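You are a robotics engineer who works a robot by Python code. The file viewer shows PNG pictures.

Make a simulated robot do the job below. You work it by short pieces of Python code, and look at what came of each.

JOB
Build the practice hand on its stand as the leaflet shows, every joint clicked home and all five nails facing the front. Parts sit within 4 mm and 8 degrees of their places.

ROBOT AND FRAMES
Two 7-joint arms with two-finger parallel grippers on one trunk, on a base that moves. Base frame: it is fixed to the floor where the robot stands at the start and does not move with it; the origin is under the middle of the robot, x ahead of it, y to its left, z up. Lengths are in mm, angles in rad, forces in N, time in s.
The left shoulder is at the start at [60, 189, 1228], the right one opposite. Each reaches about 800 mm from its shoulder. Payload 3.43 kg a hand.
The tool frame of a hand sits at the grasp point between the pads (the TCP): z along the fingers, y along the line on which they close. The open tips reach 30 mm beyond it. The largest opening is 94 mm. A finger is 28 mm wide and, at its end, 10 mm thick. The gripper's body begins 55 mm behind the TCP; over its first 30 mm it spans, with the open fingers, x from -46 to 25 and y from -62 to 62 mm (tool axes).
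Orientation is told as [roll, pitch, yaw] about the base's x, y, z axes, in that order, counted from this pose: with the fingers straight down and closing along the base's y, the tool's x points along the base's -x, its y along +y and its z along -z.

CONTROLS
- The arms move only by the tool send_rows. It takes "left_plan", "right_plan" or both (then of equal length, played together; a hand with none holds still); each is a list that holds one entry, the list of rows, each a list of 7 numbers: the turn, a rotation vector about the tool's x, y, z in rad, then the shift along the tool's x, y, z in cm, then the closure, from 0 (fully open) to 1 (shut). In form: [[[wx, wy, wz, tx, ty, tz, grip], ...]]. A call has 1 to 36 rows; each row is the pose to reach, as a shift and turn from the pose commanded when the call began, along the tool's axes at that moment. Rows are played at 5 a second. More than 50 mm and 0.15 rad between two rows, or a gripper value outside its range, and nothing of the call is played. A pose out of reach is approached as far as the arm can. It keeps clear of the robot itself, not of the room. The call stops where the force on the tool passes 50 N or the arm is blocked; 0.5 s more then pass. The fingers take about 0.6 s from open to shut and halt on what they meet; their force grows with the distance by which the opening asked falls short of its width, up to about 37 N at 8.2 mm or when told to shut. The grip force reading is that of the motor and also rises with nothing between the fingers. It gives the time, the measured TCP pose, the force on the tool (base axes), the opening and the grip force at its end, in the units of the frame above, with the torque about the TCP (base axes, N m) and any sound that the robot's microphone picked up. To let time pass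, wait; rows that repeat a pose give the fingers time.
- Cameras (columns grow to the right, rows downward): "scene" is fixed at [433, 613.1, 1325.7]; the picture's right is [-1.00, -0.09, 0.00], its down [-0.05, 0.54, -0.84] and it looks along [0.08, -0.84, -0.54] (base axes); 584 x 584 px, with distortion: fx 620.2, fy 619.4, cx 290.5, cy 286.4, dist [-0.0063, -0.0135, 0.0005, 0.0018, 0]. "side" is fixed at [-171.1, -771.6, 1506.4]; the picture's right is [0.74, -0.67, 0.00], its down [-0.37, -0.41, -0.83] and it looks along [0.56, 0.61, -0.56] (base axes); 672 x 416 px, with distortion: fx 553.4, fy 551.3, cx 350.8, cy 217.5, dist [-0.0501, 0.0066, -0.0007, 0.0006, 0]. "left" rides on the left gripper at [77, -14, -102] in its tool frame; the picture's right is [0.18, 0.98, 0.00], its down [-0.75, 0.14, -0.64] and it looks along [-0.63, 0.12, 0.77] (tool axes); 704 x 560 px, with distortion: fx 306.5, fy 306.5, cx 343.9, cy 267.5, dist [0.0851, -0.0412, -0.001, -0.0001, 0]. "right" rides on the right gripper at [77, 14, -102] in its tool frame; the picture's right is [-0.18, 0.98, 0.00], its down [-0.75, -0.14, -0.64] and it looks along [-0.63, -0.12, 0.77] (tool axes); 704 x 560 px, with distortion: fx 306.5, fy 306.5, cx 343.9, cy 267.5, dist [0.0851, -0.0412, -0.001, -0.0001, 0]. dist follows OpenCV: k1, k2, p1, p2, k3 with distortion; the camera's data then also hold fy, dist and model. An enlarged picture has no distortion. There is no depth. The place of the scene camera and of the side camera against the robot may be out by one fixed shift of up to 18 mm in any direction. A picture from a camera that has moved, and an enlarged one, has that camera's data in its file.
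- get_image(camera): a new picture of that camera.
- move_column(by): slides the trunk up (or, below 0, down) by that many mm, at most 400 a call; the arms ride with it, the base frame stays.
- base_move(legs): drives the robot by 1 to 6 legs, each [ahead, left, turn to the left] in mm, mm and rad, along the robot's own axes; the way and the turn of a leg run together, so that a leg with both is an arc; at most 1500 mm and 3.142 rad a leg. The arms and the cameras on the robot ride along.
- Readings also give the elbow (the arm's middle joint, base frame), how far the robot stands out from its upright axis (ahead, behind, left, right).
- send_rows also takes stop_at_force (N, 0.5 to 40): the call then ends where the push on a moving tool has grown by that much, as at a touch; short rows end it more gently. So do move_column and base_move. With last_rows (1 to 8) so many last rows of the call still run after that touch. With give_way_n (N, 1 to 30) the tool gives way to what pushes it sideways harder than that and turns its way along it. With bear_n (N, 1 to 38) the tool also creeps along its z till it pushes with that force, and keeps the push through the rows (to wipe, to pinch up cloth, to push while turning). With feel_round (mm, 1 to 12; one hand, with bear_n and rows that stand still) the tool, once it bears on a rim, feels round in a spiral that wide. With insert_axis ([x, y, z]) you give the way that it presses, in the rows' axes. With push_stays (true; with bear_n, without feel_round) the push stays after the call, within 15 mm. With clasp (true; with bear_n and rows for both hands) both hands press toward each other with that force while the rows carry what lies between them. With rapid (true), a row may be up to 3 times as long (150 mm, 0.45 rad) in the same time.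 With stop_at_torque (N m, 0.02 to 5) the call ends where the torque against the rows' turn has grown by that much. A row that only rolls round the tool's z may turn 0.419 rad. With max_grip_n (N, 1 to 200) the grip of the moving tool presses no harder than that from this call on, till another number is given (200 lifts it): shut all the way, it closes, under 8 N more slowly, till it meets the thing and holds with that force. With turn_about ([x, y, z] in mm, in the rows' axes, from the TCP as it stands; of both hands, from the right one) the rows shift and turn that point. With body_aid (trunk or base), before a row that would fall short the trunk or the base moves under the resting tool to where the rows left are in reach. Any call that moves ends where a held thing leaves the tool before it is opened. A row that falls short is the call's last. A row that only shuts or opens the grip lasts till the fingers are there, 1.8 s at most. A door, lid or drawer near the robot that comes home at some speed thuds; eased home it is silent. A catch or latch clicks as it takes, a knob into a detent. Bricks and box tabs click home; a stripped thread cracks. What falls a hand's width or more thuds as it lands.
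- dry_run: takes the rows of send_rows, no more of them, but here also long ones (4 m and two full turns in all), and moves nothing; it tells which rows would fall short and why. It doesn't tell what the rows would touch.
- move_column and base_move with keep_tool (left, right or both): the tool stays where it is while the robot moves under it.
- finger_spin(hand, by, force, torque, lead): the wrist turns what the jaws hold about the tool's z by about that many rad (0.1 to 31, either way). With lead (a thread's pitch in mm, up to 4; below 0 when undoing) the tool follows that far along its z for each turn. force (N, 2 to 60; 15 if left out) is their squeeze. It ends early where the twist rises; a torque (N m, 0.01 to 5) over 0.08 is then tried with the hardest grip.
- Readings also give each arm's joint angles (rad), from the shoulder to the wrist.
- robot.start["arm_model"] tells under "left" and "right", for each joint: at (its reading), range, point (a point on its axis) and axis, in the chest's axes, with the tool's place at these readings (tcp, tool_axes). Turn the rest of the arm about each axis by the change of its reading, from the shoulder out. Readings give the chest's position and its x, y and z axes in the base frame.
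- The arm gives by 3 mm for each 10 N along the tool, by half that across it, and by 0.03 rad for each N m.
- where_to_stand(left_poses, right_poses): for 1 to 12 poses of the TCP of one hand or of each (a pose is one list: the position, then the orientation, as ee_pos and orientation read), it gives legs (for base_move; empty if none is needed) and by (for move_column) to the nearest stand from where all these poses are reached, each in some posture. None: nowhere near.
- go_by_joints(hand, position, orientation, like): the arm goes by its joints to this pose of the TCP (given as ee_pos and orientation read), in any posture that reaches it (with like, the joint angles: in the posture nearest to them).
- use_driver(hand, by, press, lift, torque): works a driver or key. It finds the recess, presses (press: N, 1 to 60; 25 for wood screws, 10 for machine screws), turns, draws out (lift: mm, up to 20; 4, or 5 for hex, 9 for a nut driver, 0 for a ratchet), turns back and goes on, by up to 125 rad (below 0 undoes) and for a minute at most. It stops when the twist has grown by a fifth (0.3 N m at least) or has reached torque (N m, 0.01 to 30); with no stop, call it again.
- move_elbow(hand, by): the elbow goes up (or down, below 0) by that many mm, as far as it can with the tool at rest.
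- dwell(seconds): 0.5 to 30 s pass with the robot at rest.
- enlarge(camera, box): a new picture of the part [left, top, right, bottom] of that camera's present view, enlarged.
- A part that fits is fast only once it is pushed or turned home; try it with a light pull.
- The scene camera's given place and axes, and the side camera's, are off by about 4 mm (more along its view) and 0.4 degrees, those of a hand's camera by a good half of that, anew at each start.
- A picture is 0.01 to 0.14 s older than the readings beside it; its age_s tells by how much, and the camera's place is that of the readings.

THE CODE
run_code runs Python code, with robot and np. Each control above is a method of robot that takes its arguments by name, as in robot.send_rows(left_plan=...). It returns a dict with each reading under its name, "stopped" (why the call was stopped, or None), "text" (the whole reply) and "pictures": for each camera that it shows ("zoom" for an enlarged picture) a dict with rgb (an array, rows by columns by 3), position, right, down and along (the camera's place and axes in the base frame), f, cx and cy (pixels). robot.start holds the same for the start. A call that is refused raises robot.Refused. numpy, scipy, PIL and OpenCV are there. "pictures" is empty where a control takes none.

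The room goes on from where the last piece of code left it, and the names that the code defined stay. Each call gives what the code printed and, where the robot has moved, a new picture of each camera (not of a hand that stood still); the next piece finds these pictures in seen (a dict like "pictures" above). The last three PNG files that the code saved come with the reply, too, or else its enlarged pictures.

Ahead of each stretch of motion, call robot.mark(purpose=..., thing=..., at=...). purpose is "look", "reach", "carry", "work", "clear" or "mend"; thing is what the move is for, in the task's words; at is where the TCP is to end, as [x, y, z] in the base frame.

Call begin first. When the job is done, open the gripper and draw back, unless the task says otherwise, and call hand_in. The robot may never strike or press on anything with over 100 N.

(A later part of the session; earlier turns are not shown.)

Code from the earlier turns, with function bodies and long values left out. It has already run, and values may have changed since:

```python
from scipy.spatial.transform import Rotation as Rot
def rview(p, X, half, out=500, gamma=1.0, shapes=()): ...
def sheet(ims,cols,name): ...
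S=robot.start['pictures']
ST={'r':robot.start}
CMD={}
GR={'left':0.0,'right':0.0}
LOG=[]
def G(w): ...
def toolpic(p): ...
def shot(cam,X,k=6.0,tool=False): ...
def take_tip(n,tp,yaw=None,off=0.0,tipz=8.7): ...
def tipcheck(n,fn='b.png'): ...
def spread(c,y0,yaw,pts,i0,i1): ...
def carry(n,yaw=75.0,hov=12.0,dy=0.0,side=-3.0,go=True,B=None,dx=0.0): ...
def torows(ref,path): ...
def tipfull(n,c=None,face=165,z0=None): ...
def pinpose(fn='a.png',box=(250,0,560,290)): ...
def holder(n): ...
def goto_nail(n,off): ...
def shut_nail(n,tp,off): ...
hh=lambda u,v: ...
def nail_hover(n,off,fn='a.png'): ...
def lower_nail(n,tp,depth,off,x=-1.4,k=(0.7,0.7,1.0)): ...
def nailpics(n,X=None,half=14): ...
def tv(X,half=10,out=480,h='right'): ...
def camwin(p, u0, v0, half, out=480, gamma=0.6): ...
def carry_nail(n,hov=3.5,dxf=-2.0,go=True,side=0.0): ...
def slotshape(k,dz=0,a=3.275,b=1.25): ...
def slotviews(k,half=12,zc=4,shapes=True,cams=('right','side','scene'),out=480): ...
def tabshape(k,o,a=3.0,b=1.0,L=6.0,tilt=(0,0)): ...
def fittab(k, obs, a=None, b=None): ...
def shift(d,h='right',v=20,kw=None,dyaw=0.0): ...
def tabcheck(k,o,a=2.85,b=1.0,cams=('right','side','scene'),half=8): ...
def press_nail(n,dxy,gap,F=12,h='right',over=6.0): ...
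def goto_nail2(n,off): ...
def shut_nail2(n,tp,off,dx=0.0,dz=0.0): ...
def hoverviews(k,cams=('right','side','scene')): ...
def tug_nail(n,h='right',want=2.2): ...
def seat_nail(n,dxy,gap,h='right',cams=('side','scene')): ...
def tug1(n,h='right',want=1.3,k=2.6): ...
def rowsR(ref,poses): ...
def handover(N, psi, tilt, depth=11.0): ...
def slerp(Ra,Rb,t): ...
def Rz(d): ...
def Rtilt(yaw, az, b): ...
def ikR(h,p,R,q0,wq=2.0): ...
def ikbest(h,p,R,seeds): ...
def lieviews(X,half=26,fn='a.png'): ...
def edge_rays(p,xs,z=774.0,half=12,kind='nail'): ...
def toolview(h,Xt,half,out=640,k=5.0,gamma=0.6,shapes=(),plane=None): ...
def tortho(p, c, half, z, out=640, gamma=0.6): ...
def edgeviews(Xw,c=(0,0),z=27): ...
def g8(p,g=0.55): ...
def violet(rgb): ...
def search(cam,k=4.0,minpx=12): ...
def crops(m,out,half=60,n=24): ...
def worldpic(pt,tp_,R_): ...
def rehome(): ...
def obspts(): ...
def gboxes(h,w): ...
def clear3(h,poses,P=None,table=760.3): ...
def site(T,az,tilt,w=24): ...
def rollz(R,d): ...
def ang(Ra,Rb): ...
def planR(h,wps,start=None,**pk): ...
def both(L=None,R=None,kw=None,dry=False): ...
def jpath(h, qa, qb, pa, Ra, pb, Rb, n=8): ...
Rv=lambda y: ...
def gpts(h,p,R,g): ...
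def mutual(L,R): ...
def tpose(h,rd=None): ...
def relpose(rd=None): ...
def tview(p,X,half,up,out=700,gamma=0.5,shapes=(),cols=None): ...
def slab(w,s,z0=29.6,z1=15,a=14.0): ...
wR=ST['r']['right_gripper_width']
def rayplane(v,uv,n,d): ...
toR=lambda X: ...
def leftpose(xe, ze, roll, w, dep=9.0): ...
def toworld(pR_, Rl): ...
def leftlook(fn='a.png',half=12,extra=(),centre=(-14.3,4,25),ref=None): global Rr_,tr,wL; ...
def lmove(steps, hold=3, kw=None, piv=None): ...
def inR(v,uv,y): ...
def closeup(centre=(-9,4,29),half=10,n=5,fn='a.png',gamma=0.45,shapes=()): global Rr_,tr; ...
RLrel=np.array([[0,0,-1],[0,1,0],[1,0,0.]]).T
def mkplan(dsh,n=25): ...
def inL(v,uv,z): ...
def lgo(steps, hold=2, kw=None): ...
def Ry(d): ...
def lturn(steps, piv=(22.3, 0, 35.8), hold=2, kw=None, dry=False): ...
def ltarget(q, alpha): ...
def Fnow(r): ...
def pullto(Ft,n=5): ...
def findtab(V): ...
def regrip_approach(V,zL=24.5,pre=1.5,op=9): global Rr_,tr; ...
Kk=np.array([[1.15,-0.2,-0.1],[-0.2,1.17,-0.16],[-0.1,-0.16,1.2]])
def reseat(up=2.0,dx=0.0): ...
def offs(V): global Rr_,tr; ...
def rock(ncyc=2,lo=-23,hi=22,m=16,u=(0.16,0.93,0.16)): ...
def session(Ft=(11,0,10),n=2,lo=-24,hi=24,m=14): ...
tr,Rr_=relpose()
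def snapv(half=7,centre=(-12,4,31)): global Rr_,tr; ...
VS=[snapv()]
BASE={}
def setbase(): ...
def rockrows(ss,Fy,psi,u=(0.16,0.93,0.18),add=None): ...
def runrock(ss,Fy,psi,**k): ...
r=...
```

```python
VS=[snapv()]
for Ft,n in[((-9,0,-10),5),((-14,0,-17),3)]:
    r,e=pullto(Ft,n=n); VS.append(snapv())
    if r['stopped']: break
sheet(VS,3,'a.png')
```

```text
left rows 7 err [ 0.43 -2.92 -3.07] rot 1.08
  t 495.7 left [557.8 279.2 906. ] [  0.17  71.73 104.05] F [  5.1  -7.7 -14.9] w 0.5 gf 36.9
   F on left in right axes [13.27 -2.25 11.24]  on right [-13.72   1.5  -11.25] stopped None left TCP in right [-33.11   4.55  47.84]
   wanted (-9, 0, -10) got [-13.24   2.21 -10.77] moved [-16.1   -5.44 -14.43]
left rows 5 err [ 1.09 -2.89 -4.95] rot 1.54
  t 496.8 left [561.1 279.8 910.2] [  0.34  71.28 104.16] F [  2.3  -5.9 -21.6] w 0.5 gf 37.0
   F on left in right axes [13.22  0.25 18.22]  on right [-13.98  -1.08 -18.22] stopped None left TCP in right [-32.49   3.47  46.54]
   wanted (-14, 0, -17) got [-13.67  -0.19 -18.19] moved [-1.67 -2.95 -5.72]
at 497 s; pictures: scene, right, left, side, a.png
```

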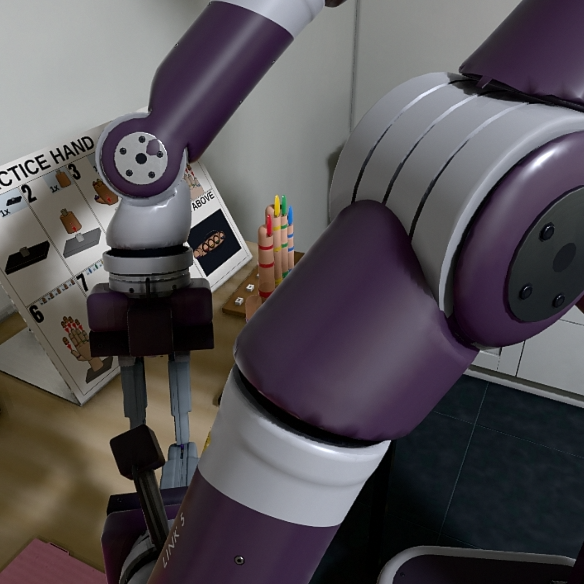

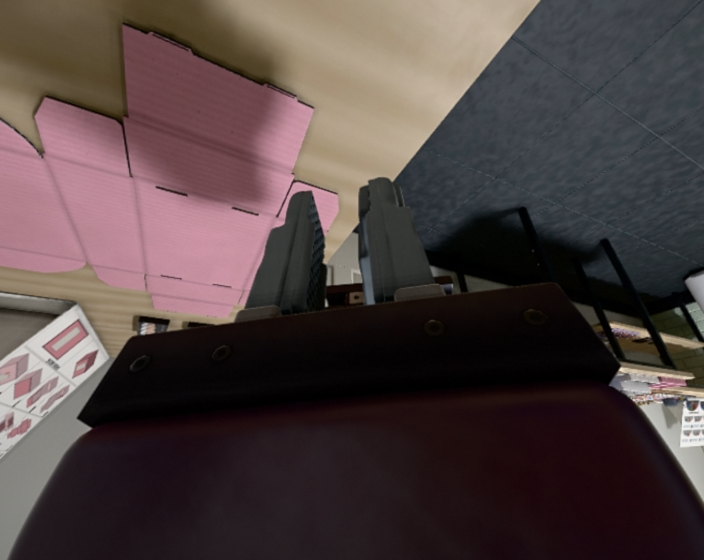

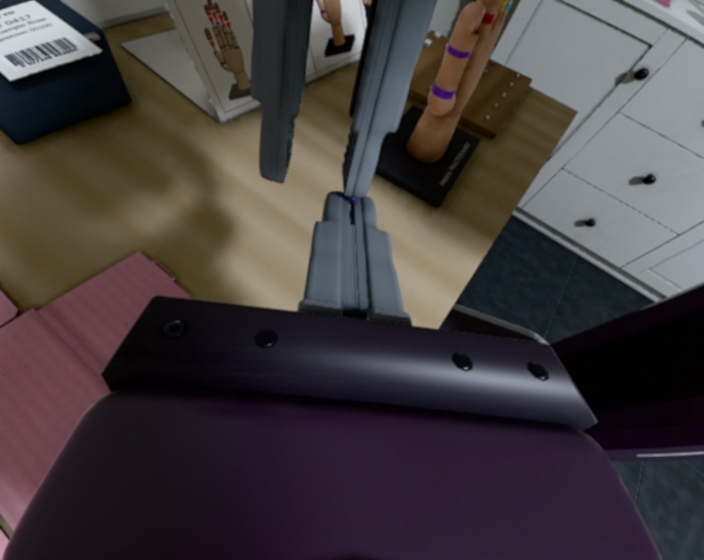

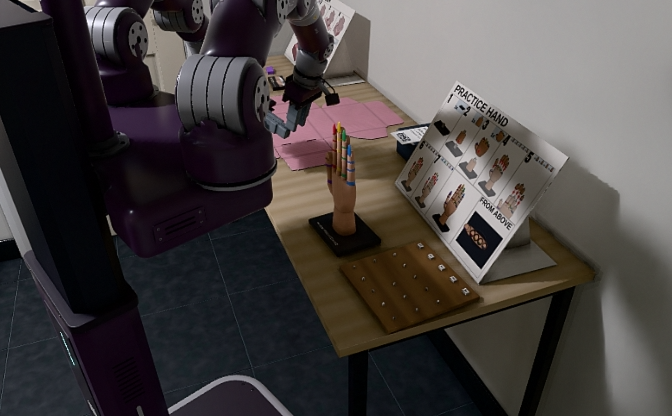

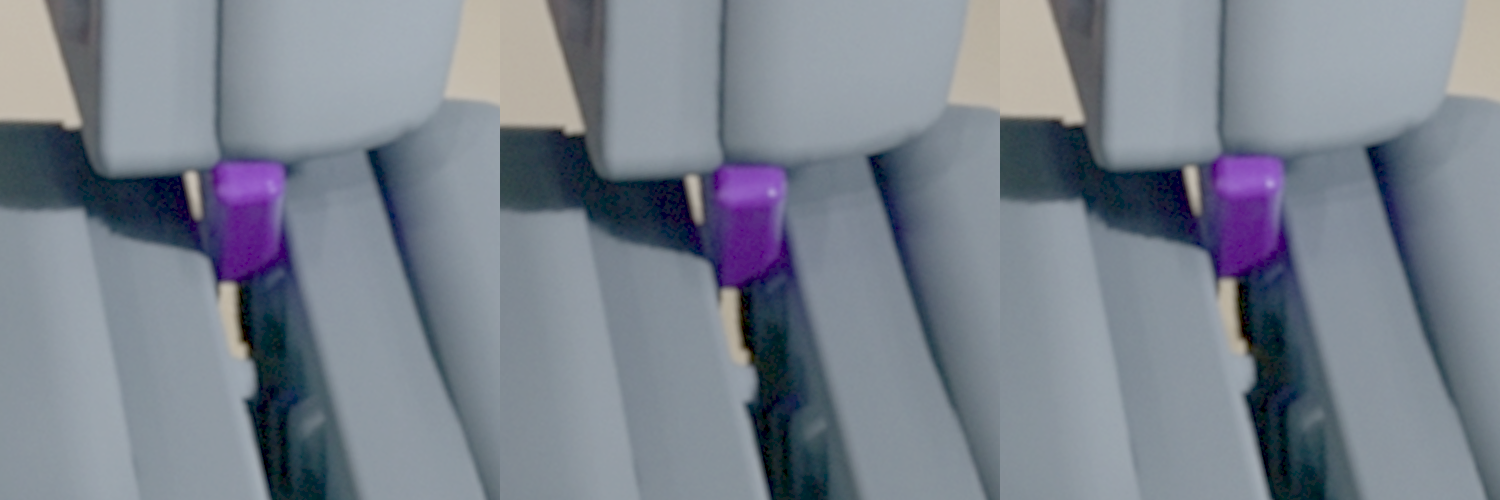

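```python
F0=Fnow(ST['r']); d=np.linalg.solve(Kk,-F0)*0.85; g=G(6)
e=d+[0,0,-1.0]
r=lgo([(*(d*i/4),1.0) for i in range(1,5)]+[(*d,1.0),(*d,g),(*e,g),(*(e+[0,-2.0,0]),g),(*(e+[0,-4.0,0]),g)],hold=2); print(Fnow(r))
VS=[snapv()]
r=lgo([(-0.14*i*3,-3.0*i,-0.18*i*3) for i in range(1,7)],hold=2); print(Fnow(r)); VS.append(snapv())
sheet(VS,2,'a.png')
```

```text
left rows 11 err [-1.59  0.52  0.93] rot 0.51
  t 499.3 left [560.9 276.2 899.6] [ -0.29  72.54 103.36] F [-5.5 -0.3  0.7] w 5.8 gf 2.0
   F on left in right axes [-1.39  5.35 -0.56]  on right [ 1.   -3.91  0.93] stopped None left TCP in right [-35.49   2.39  43.47]
[ 1.84 -4.46  0.33]
left rows 8 err [-7.08 -1.61 -0.08] rot 1.93
  t 501.0 left [572.2 280.2 903.2] [  0.52  72.59 102.67] F [-21.5  -2.6  -0.7] w 8.2 gf 11.0
   F on left in right axes [-2.98 21.46 -0.01]  on right [  3.15 -21.11  -0.18] stopped None left TCP in right [-36.58  -1.53  45.42]
[  2.57 -21.58  -0.12]
at 501 s; pictures: scene, right, left, side, a.png
```

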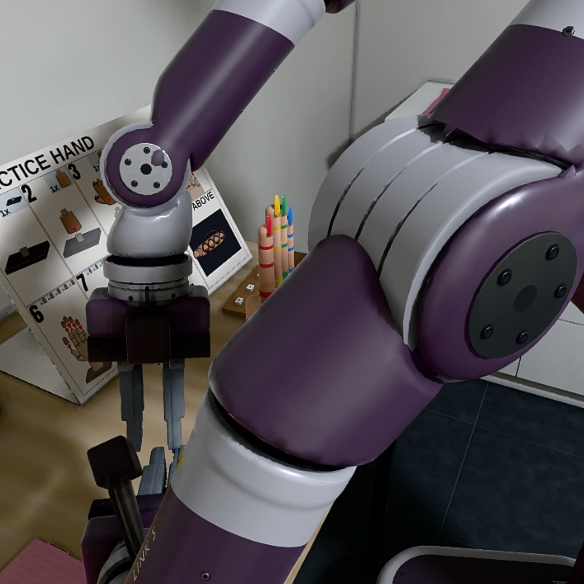

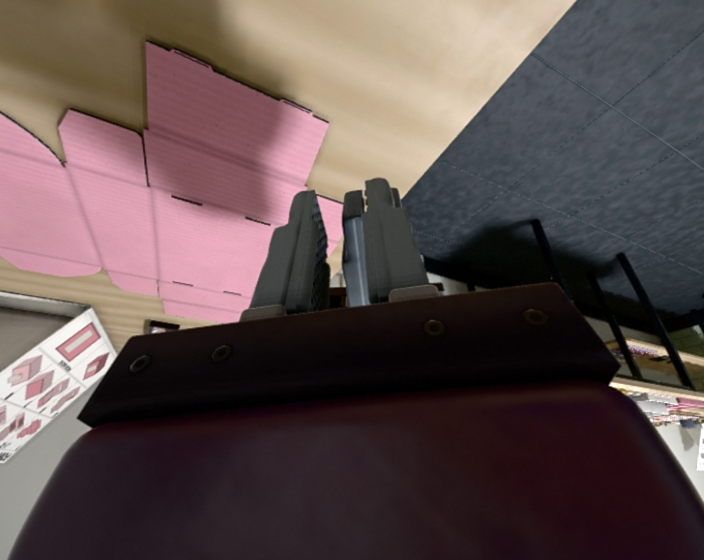

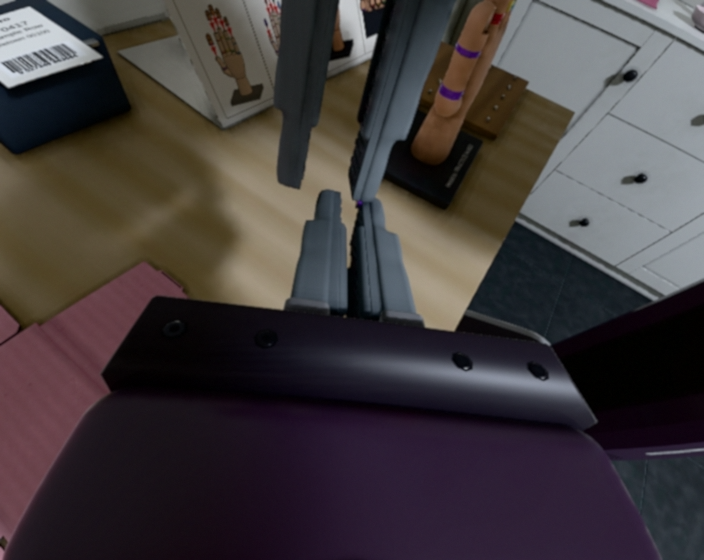

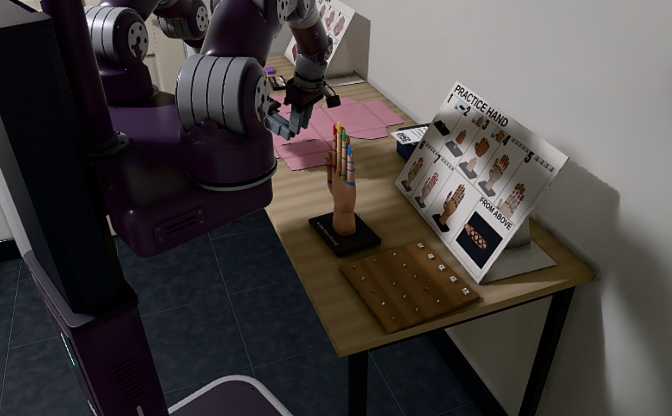

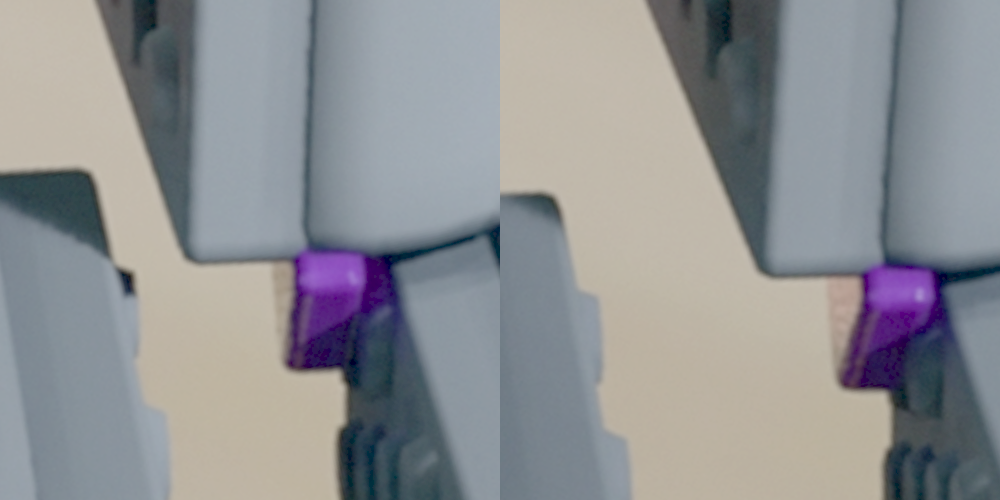

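```python
r=lgo([(-0.14*i*3.3,-3.4*i,-0.18*i*3.3) for i in range(1,5)],hold=1); print(Fnow(r)); VS=[snapv()]
F=Fnow(r)
for Ft in[(6,-35,5),(8.5,-35,7.5)]:
    r,e=pullto(Ft,n=4); VS.append(snapv())
    if r['stopped'] or e>4: break
sheet(VS,3,'a.png')
```

```text
left rows 5 err [-10.89  -4.01  -1.37] rot 2.72
  t 502.2 left [581.1 282.4 905.3] [  1.03  72.88 102.39] F [-34.4  -8.6   0.8] w 10.4 gf 17.5
   F on left in right axes [-1.2  35.22 -3.98]  on right [  1.57 -35.64   3.8 ] stopped None left TCP in right [-35.17  -3.67  45.14]
[  1.39 -35.43   3.89]
left rows 6 err [-10.62  -2.01   0.11] rot 2.67
  t 503.5 left [581.2 280.5 904. ] [  0.97  72.99 102.39] F [-35.6  -3.7   2.3] w 10.4 gf 18.6
   F on left in right axes [-6.49 35.05 -3.95]  on right [  5.82 -36.46   4.42] stopped None left TCP in right [-33.87  -2.98  44.07]
   wanted (6, -35, 5) got [  6.17 -35.46   4.48] moved [4.37 1.32 1.46]
left rows 6 err [-10.79  -2.28   0.46] rot 2.67
  t 504.8 left [580.4 278.5 900.8] [  0.8   73.34 102.27] F [-35.4  -0.7   7.9] w 10.3 gf 17.7
   F on left in right axes [-10.92  33.61  -8.19]  on right [ 10.01 -35.11   7.26] stopped None left TCP in right [-33.51  -2.52  46.06]
   wanted (8.5, -35, 7.5) got [ 10.11 -34.5    7.23] moved [2.49 1.21 2.88]
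at 505 s; pictures: scene, right, left, side, a.png
```

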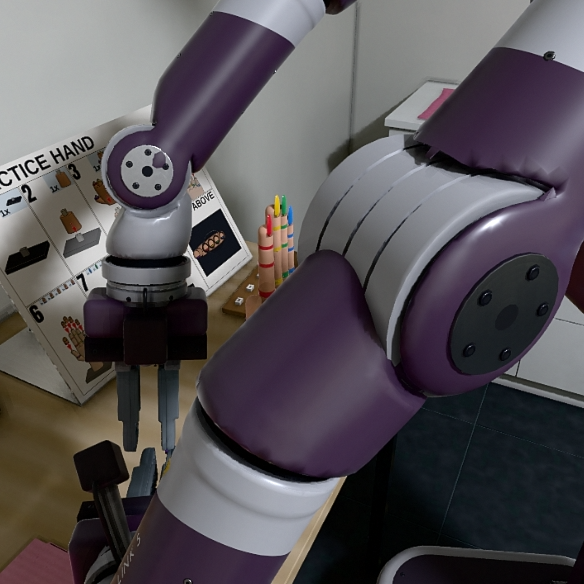

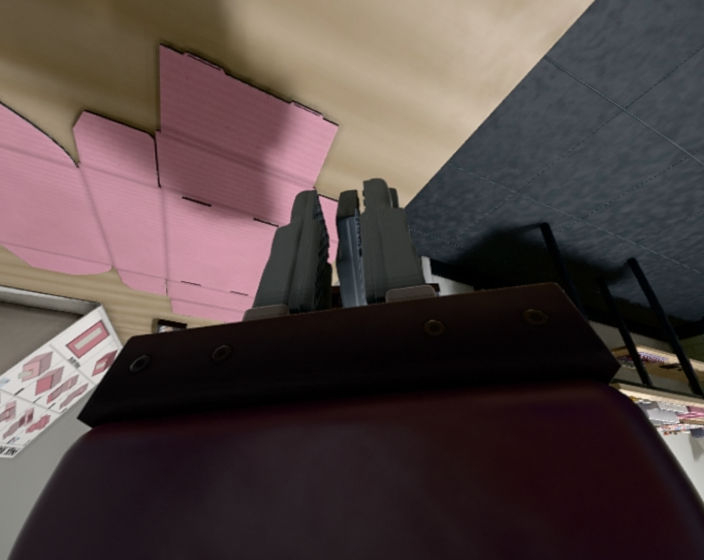

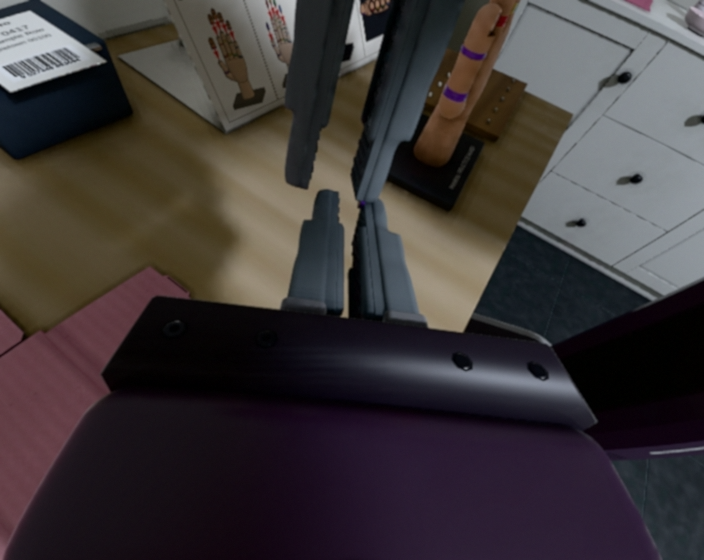

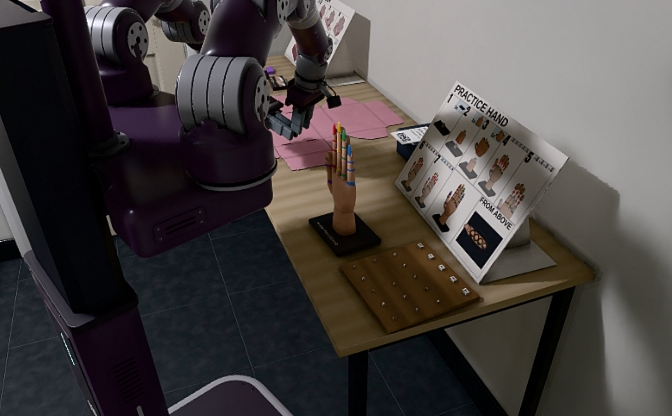

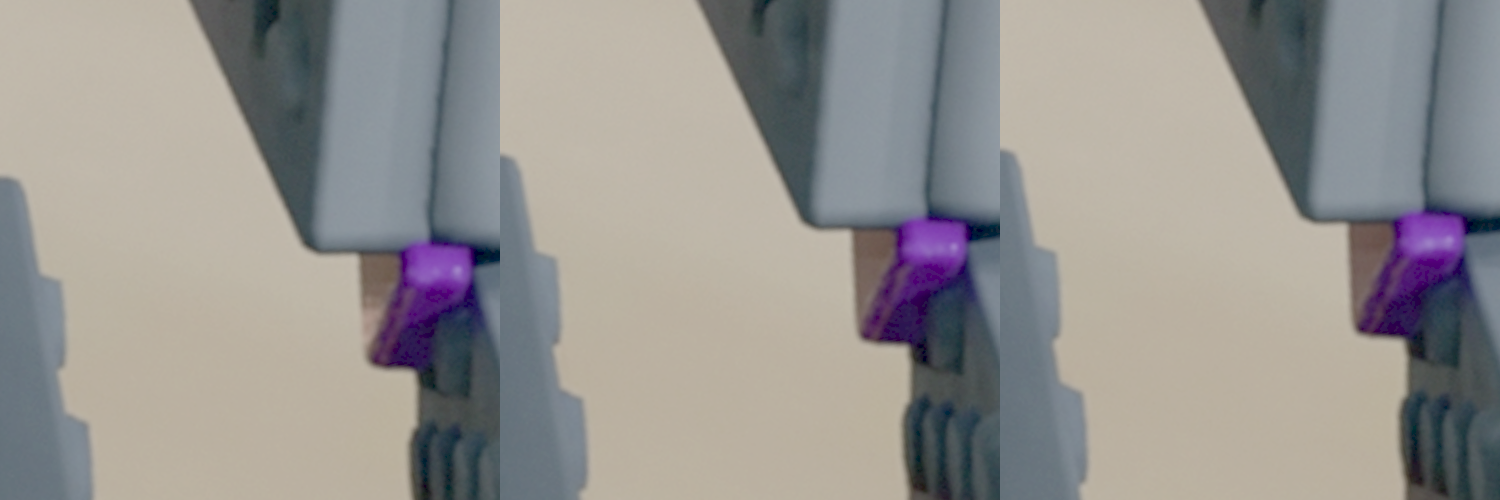

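```python
def relq():
    t_,R_=relpose(); return (-t_)@R_-[0,wR/2,0]
F=Fnow(ST['r']); d=np.linalg.solve(Kk,-F); d[1]=33.0; d[0]=-2.8; d[2]=1.0; print(d)
g=G(7); r=lgo([(*(d*u),g) for u in(0.1,0.3,0.55,0.8,0.95,1)],hold=2); print(Fnow(r),relq())
V=closeup(centre=(-12,4,31),half=8,n=2); print(offs(V))
```

```text
[-2.8 33.   1. ]
left rows 8 err [0.87 0.97 0.65] rot 0.33
  t 506.5 left [559.5 275.8 899.5] [ -0.86  72.65 102.96] F [ 0.1 -0.3  0. ] w 7.7 gf 0.0
   F on left in right axes [ 0.3  -0.02 -0.1 ]  on right [ 0.15  0.19 -1.01] stopped None left TCP in right [-33.97   2.51  44.92]
[-0.12 -0.08 -0.9 ] [-33.97   2.51  44.92]
cam in right tool [-138.5    -6.6   -32.16]
[11.3   0.33 21.18]
at 507 s; pictures: scene, right, left, side, a.png
```

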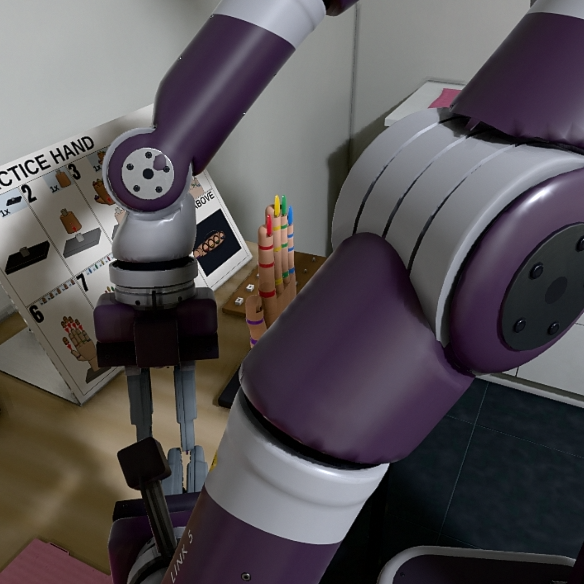

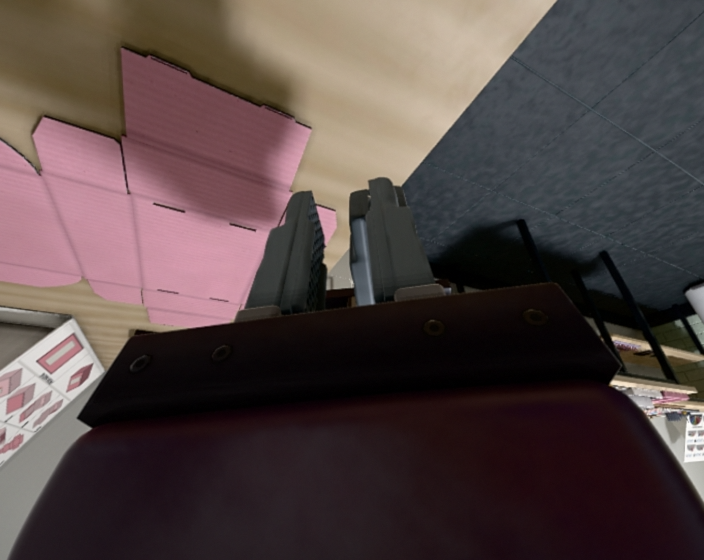

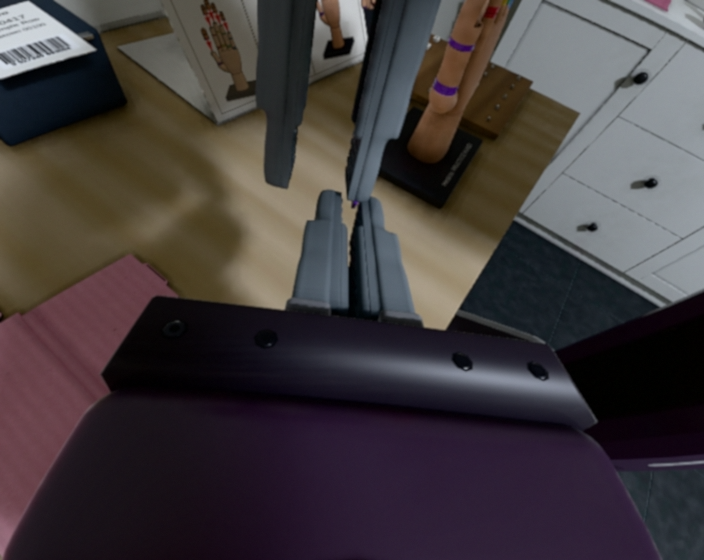

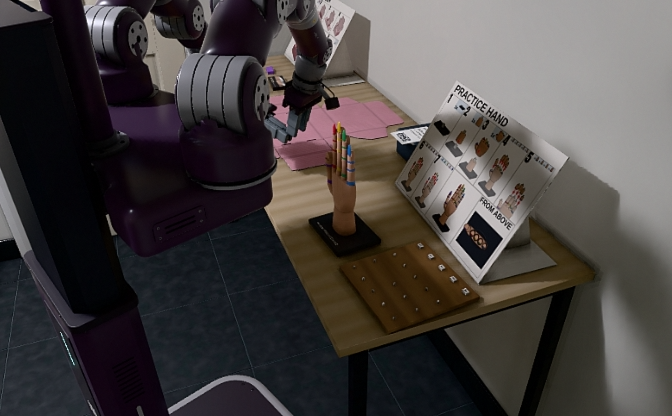

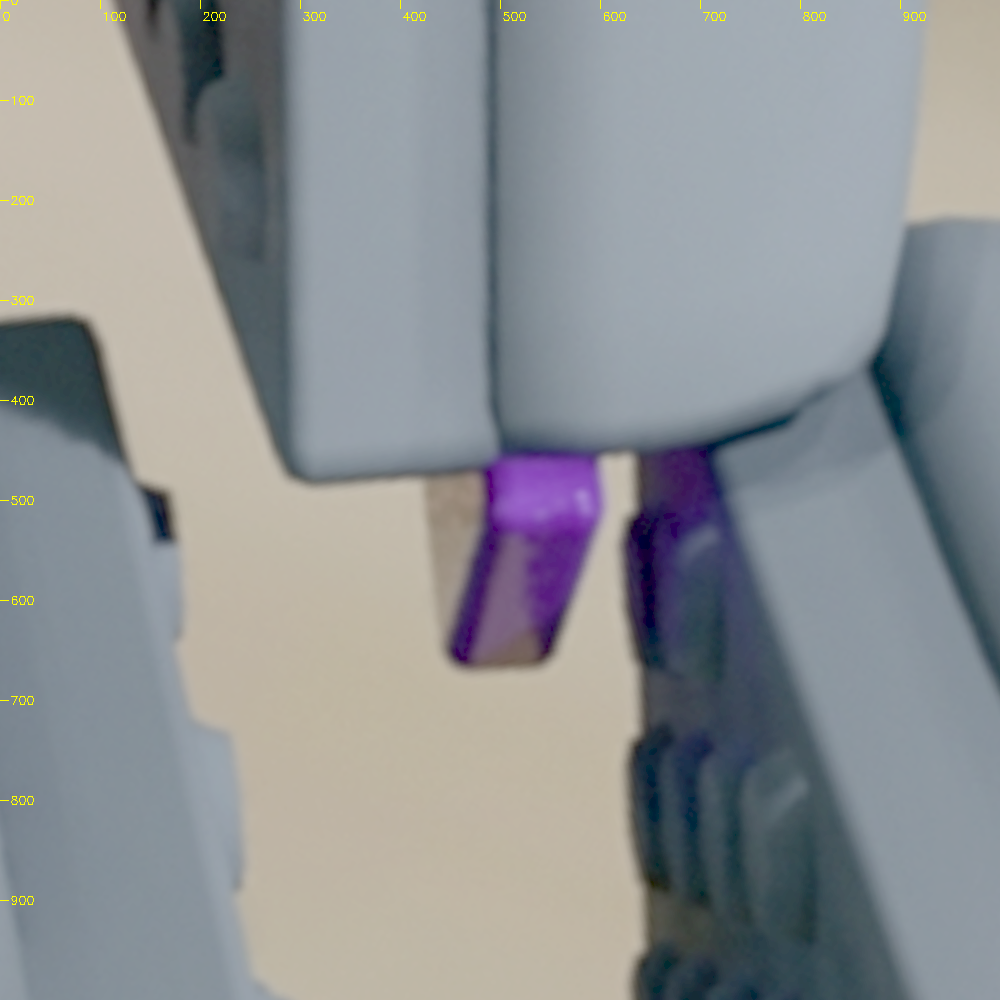

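```python
g=GR['left']; r=lgo([(-1.2,0.3,0.8,g),(-2.4,0.6,0.8,g),(-2.4,0.6,-0.6,g),(-2.4,0.6,-0.6,1.0)],hold=1,kw=dict(max_grip_n=200)); VS=[snapv()]
def rock(ncyc=2,lo=-34,hi=34,m=16,u=(0.16,0.93,0.18),add=(0,0,0)):
    t=np.arange(1,ncyc*m+1)/m; s=-np.sin(2*np.pi*t); ys=np.where(s<0,-s*lo,s*hi)
    r=lgo([tuple(np.array(u)*y+np.array(add)*k/ncyc) for y,k in zip(ys,t)],hold=2)
    if r['stopped']: CMD['left']=tpose('left'); CMD['right']=tpose('right'); GR['left']=1.0
    else: print('   F',Fnow(r))
    return r
if r['left_gripper_width']>0.15:
    r,e=pullto((3,0,11),n=3)
    for k in range(2):
        r=rock(2,add=(0,0,0.6)); VS.append(snapv())
        if r['stopped'] or r['left_gripper_width']<0.35: break
sheet(VS,3,'a.png')
```

```text
left rows 5 err [0.16 0.72 0.47] rot 0.36
  t 507.7 left [557.6 277.4 900.6] [ -0.57  72.65 103.19] F [-0.9  0.3  0.1] w 1.2 gf 37.5
   F on left in right axes [-0.54  0.78  0.04]  on right [ 0.47 -0.95 -1.37] stopped None left TCP in right [-36.51   3.67  45.17]
left rows 5 err [1.88 1.15 5.18] rot 0.96
  t 509.0 left [556.9 277.5 894. ] [ -1.38  73.68 102.56] F [ 0.1 -0.7 17.5] w 1.1 gf 36.8
   F on left in right axes [ -4.55  -0.73 -16.9 ]  on right [ 2.94  1.77 15.88] stopped None left TCP in right [-36.83   3.5   44.73]
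   wanted (3, 0, 11) got [ 3.93  0.18 14.85] moved [ 3.09  2.89 10.77]
left rows 34 err [2.21 1.27 5.75] rot 0.97
  t 516.3 left [557.2 277.8 894. ] [ -1.2   73.68 102.67] F [ 0.9  0.9 14.2] w 0.7 gf 36.3
   F on left in right axes [ -4.88  -1.75 -13.28]  on right [ 5.3   2.48 13.53] stopped None left TCP in right [-37.22   3.62  45.17]
   F [ 5.56 -0.89 14.17]
left rows 34 err [1.93 0.98 4.62] rot 0.96
  t 523.7 left [556.9 277.7 892.3] [ -1.38  73.68 102.56] F [-0.6 -0.6 14.5] w 0.8 gf 36.2
   F on left in right axes [ -4.     0.04 -13.96]  on right [ 3.82 -0.1  14.02] stopped None left TCP in right [-36.79   4.47  46.8 ]
   F [ 4.93 -1.71 14.46]
at 524 s; pictures: scene, right, left, side, a.png
```

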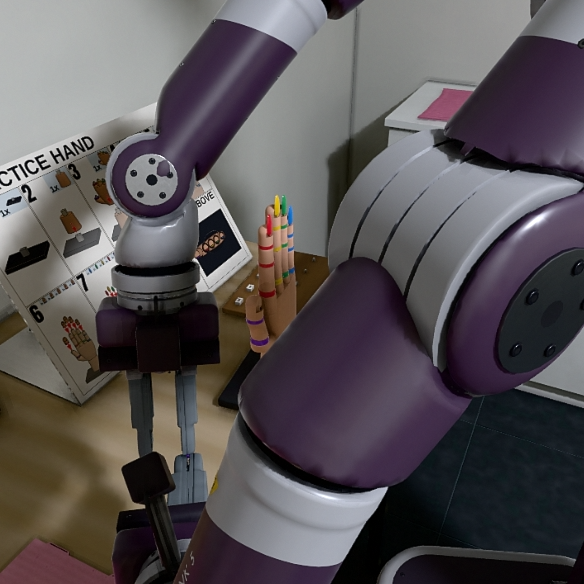

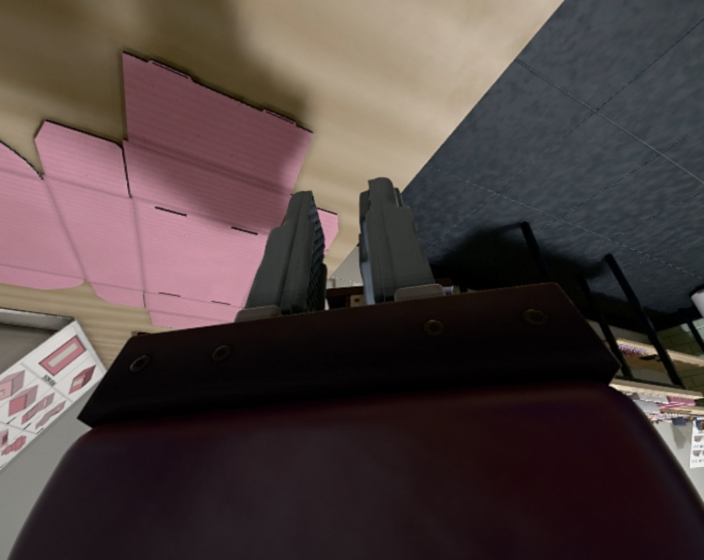

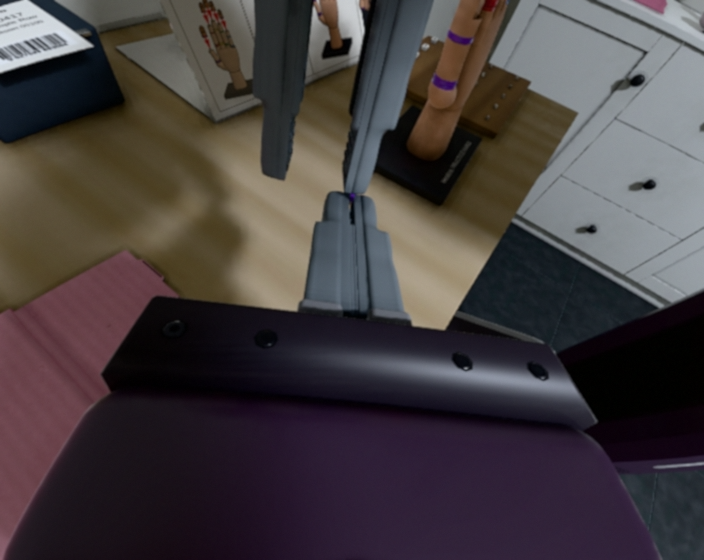

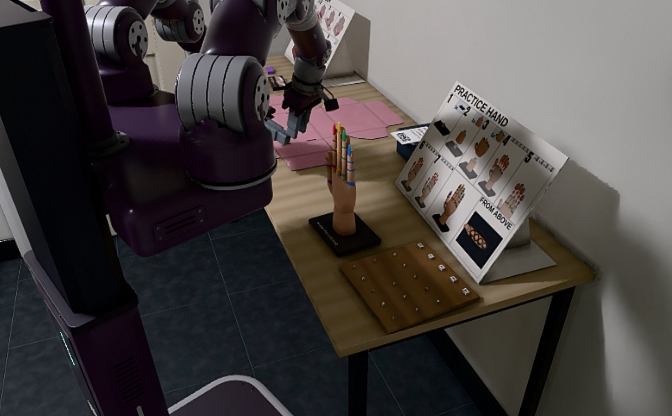

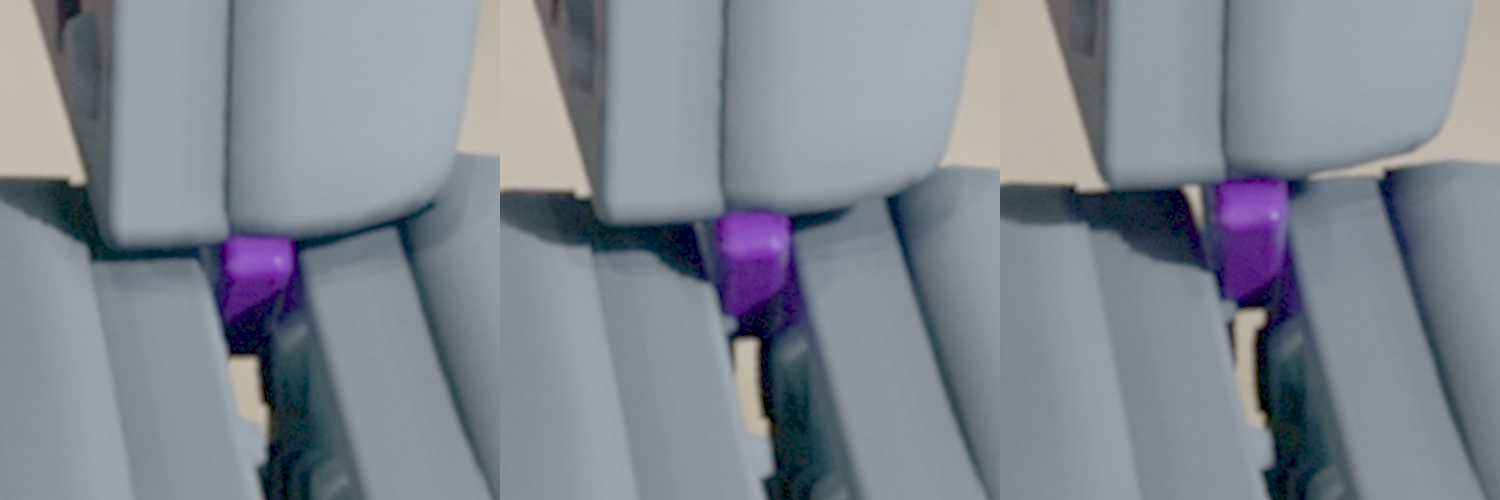

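```python
def twistrows(ss,Fy,dl,mean=0.0,th=38.0,u=(0.16,0.93,0.18),add=None,c=(-11.0,4.3,33.0),cl=(12.5,0,25.5)):
    (pl,Rl),(pr,Rr)=BASE['l'],BASE['r']; c=np.array(c)+[0,wR/2,0]; cl=np.array(cl); L=[];R=[]; ct,st_=np.cos(np.radians(th)),np.sin(np.radians(th))
    for i,s in enumerate(ss):
        a=np.zeros(3) if add is None else np.array(add)*(i+1)/len(ss); tw=mean*min(1,abs(s)*3)*0+(-dl*s)+mean*abs(s)
        R1=Rl@Rz(tw*ct); L.append((pl+Rl@cl-R1@cl+Rr@(np.array(u)*Fy*s+a),R1,1.0)); R2=Rr@Rz(tw*st_); R.append((pr+Rr@c-R2@c,R2,GR['right']))
    return L,R
def runtw(ss,Fy,dl,**k):
    L,R=twistrows(ss,Fy,dl,**k); r=both(L,R)
    if r['stopped']: CMD['left']=tpose('left'); CMD['right']=tpose('right'); GR['left']=1.0
    else:
        Rr=BASE['r'][1]; pl,Rl=tpose('left'); T=np.array(r['left_torque'])*1000-np.cross(Rl@np.array([12.5,0,25.5]),r['left_wrist_force'])
        print('   F',Fnow(r),'torque at pinch',(Rr.T@T).round(0),'wR',r['right_gripper_width'])
    return r
print(ST['r']["left joints allow a turn about the tool's z of"])
setbase(); VS=[snapv()]
for a,b,n in[(0,-1,5),(-1,1,8),(1,-1,8),(-1,1,8),(1,0,4)]:
    r=runtw([a+(b-a)*(1-np.cos(np.pi*i/n))/2 for i in range(1,n+1)]+[b],18,13,mean=5); VS.append(snapv())
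    if r['stopped']: break
sheet(VS,3,'a.png')
```

```text
[0.349, -5.934]
left rows 6 err [0.05 0.92 0.39] rot 0.73
right rows 6 err [1.13 2.91 0.92] rot 0.84
  t 525.4 left [573.5 284.4 893.1] [-37.47  68.12  64.  ] F [0.5 0.7 0.6] w 0.1 gf 25.4
  t 525.4 right [584.9 232.4 932.3] [  0.23 -18.16  94.88] F [-0.7  0.7 -0.1] w 24.6 gf 0.1
  | stopped in row 6 (left hand): the held thing left the tool; the commanded pose is now the measured one
at 525 s; pictures: scene, right, left, side, a.png
```

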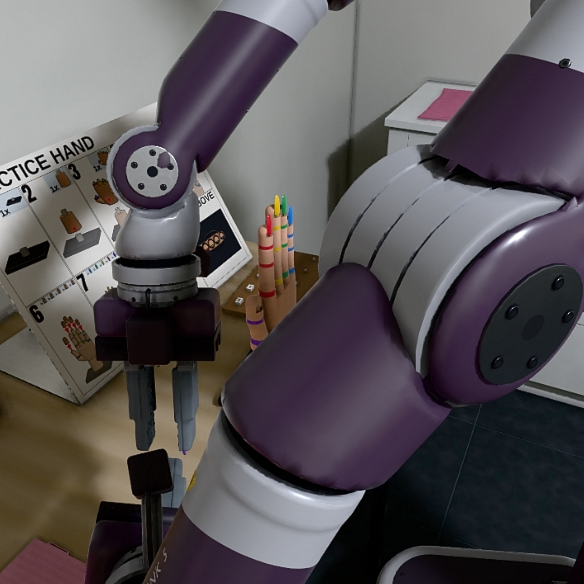

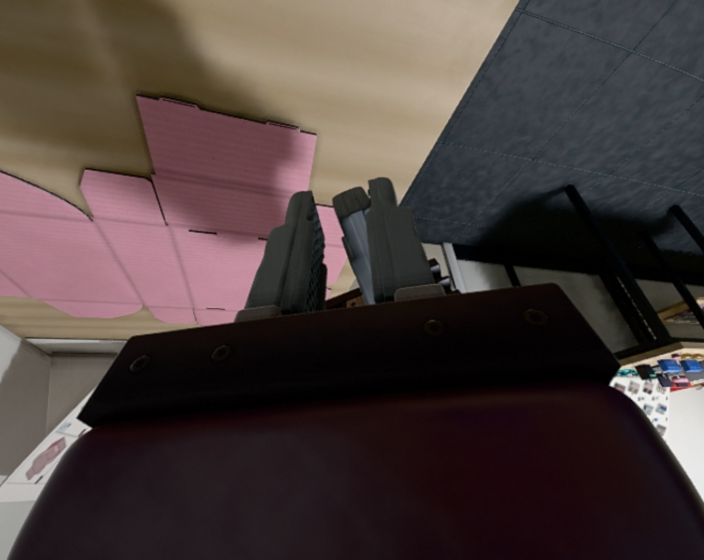

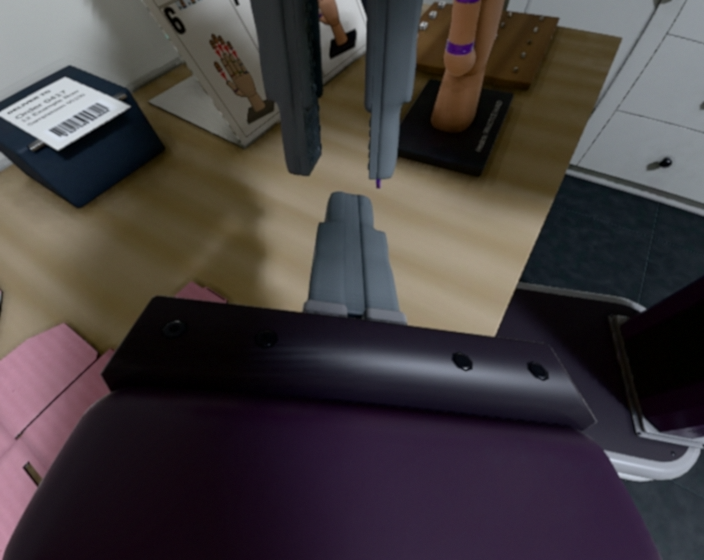

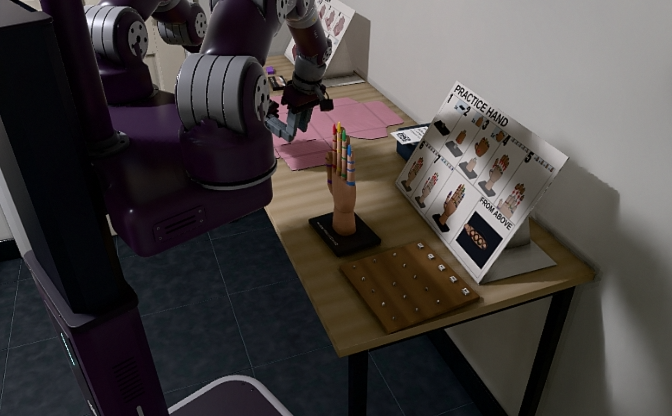

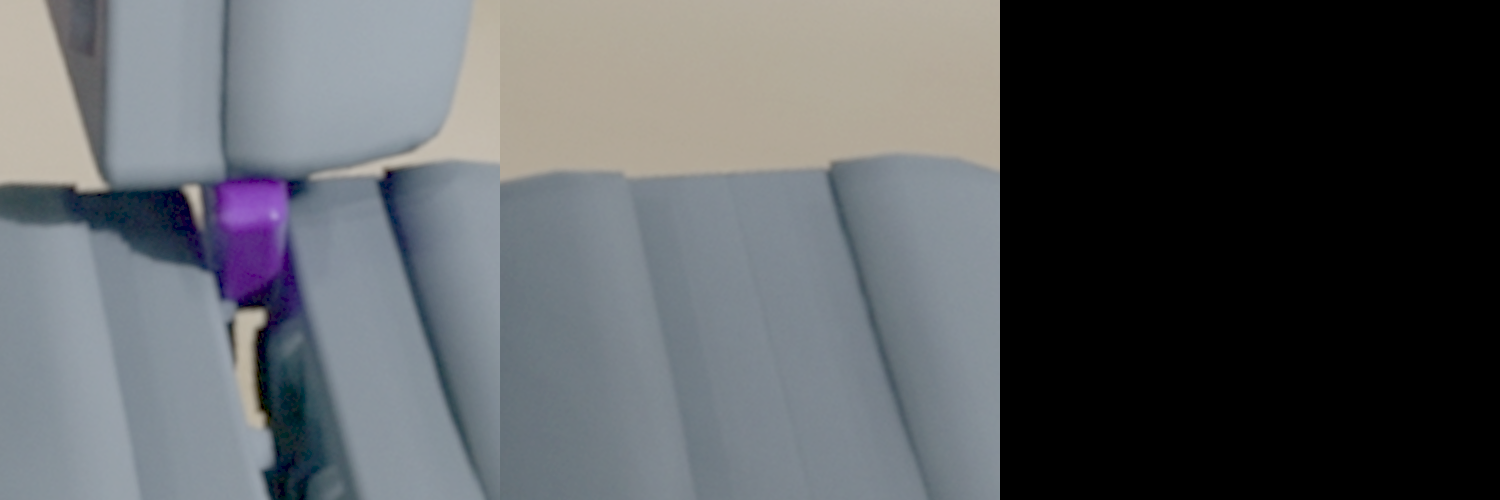

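```python
V=closeup(centre=(-10,4,31),half=8,n=5)
pr_,Rr=tpose('right'); X=pr_+Rr@np.array([-8,wR/2+4,31])
vs=[rview(shot(c,X),X,12,out=700,gamma=0.6) for c in('side','scene')]
sheet(vs,2,'b.png')
for c in('side','scene'): print(c,Rr.T@(np.array(S[c]['position'])-X))
```

```text
cam in right tool [-142.1    22.16  -25.31]
side [ 718.43  825.54 -864.91]
scene [-487.33  103.46 -282.05]
at 525 s; pictures: a.png, b.png
```

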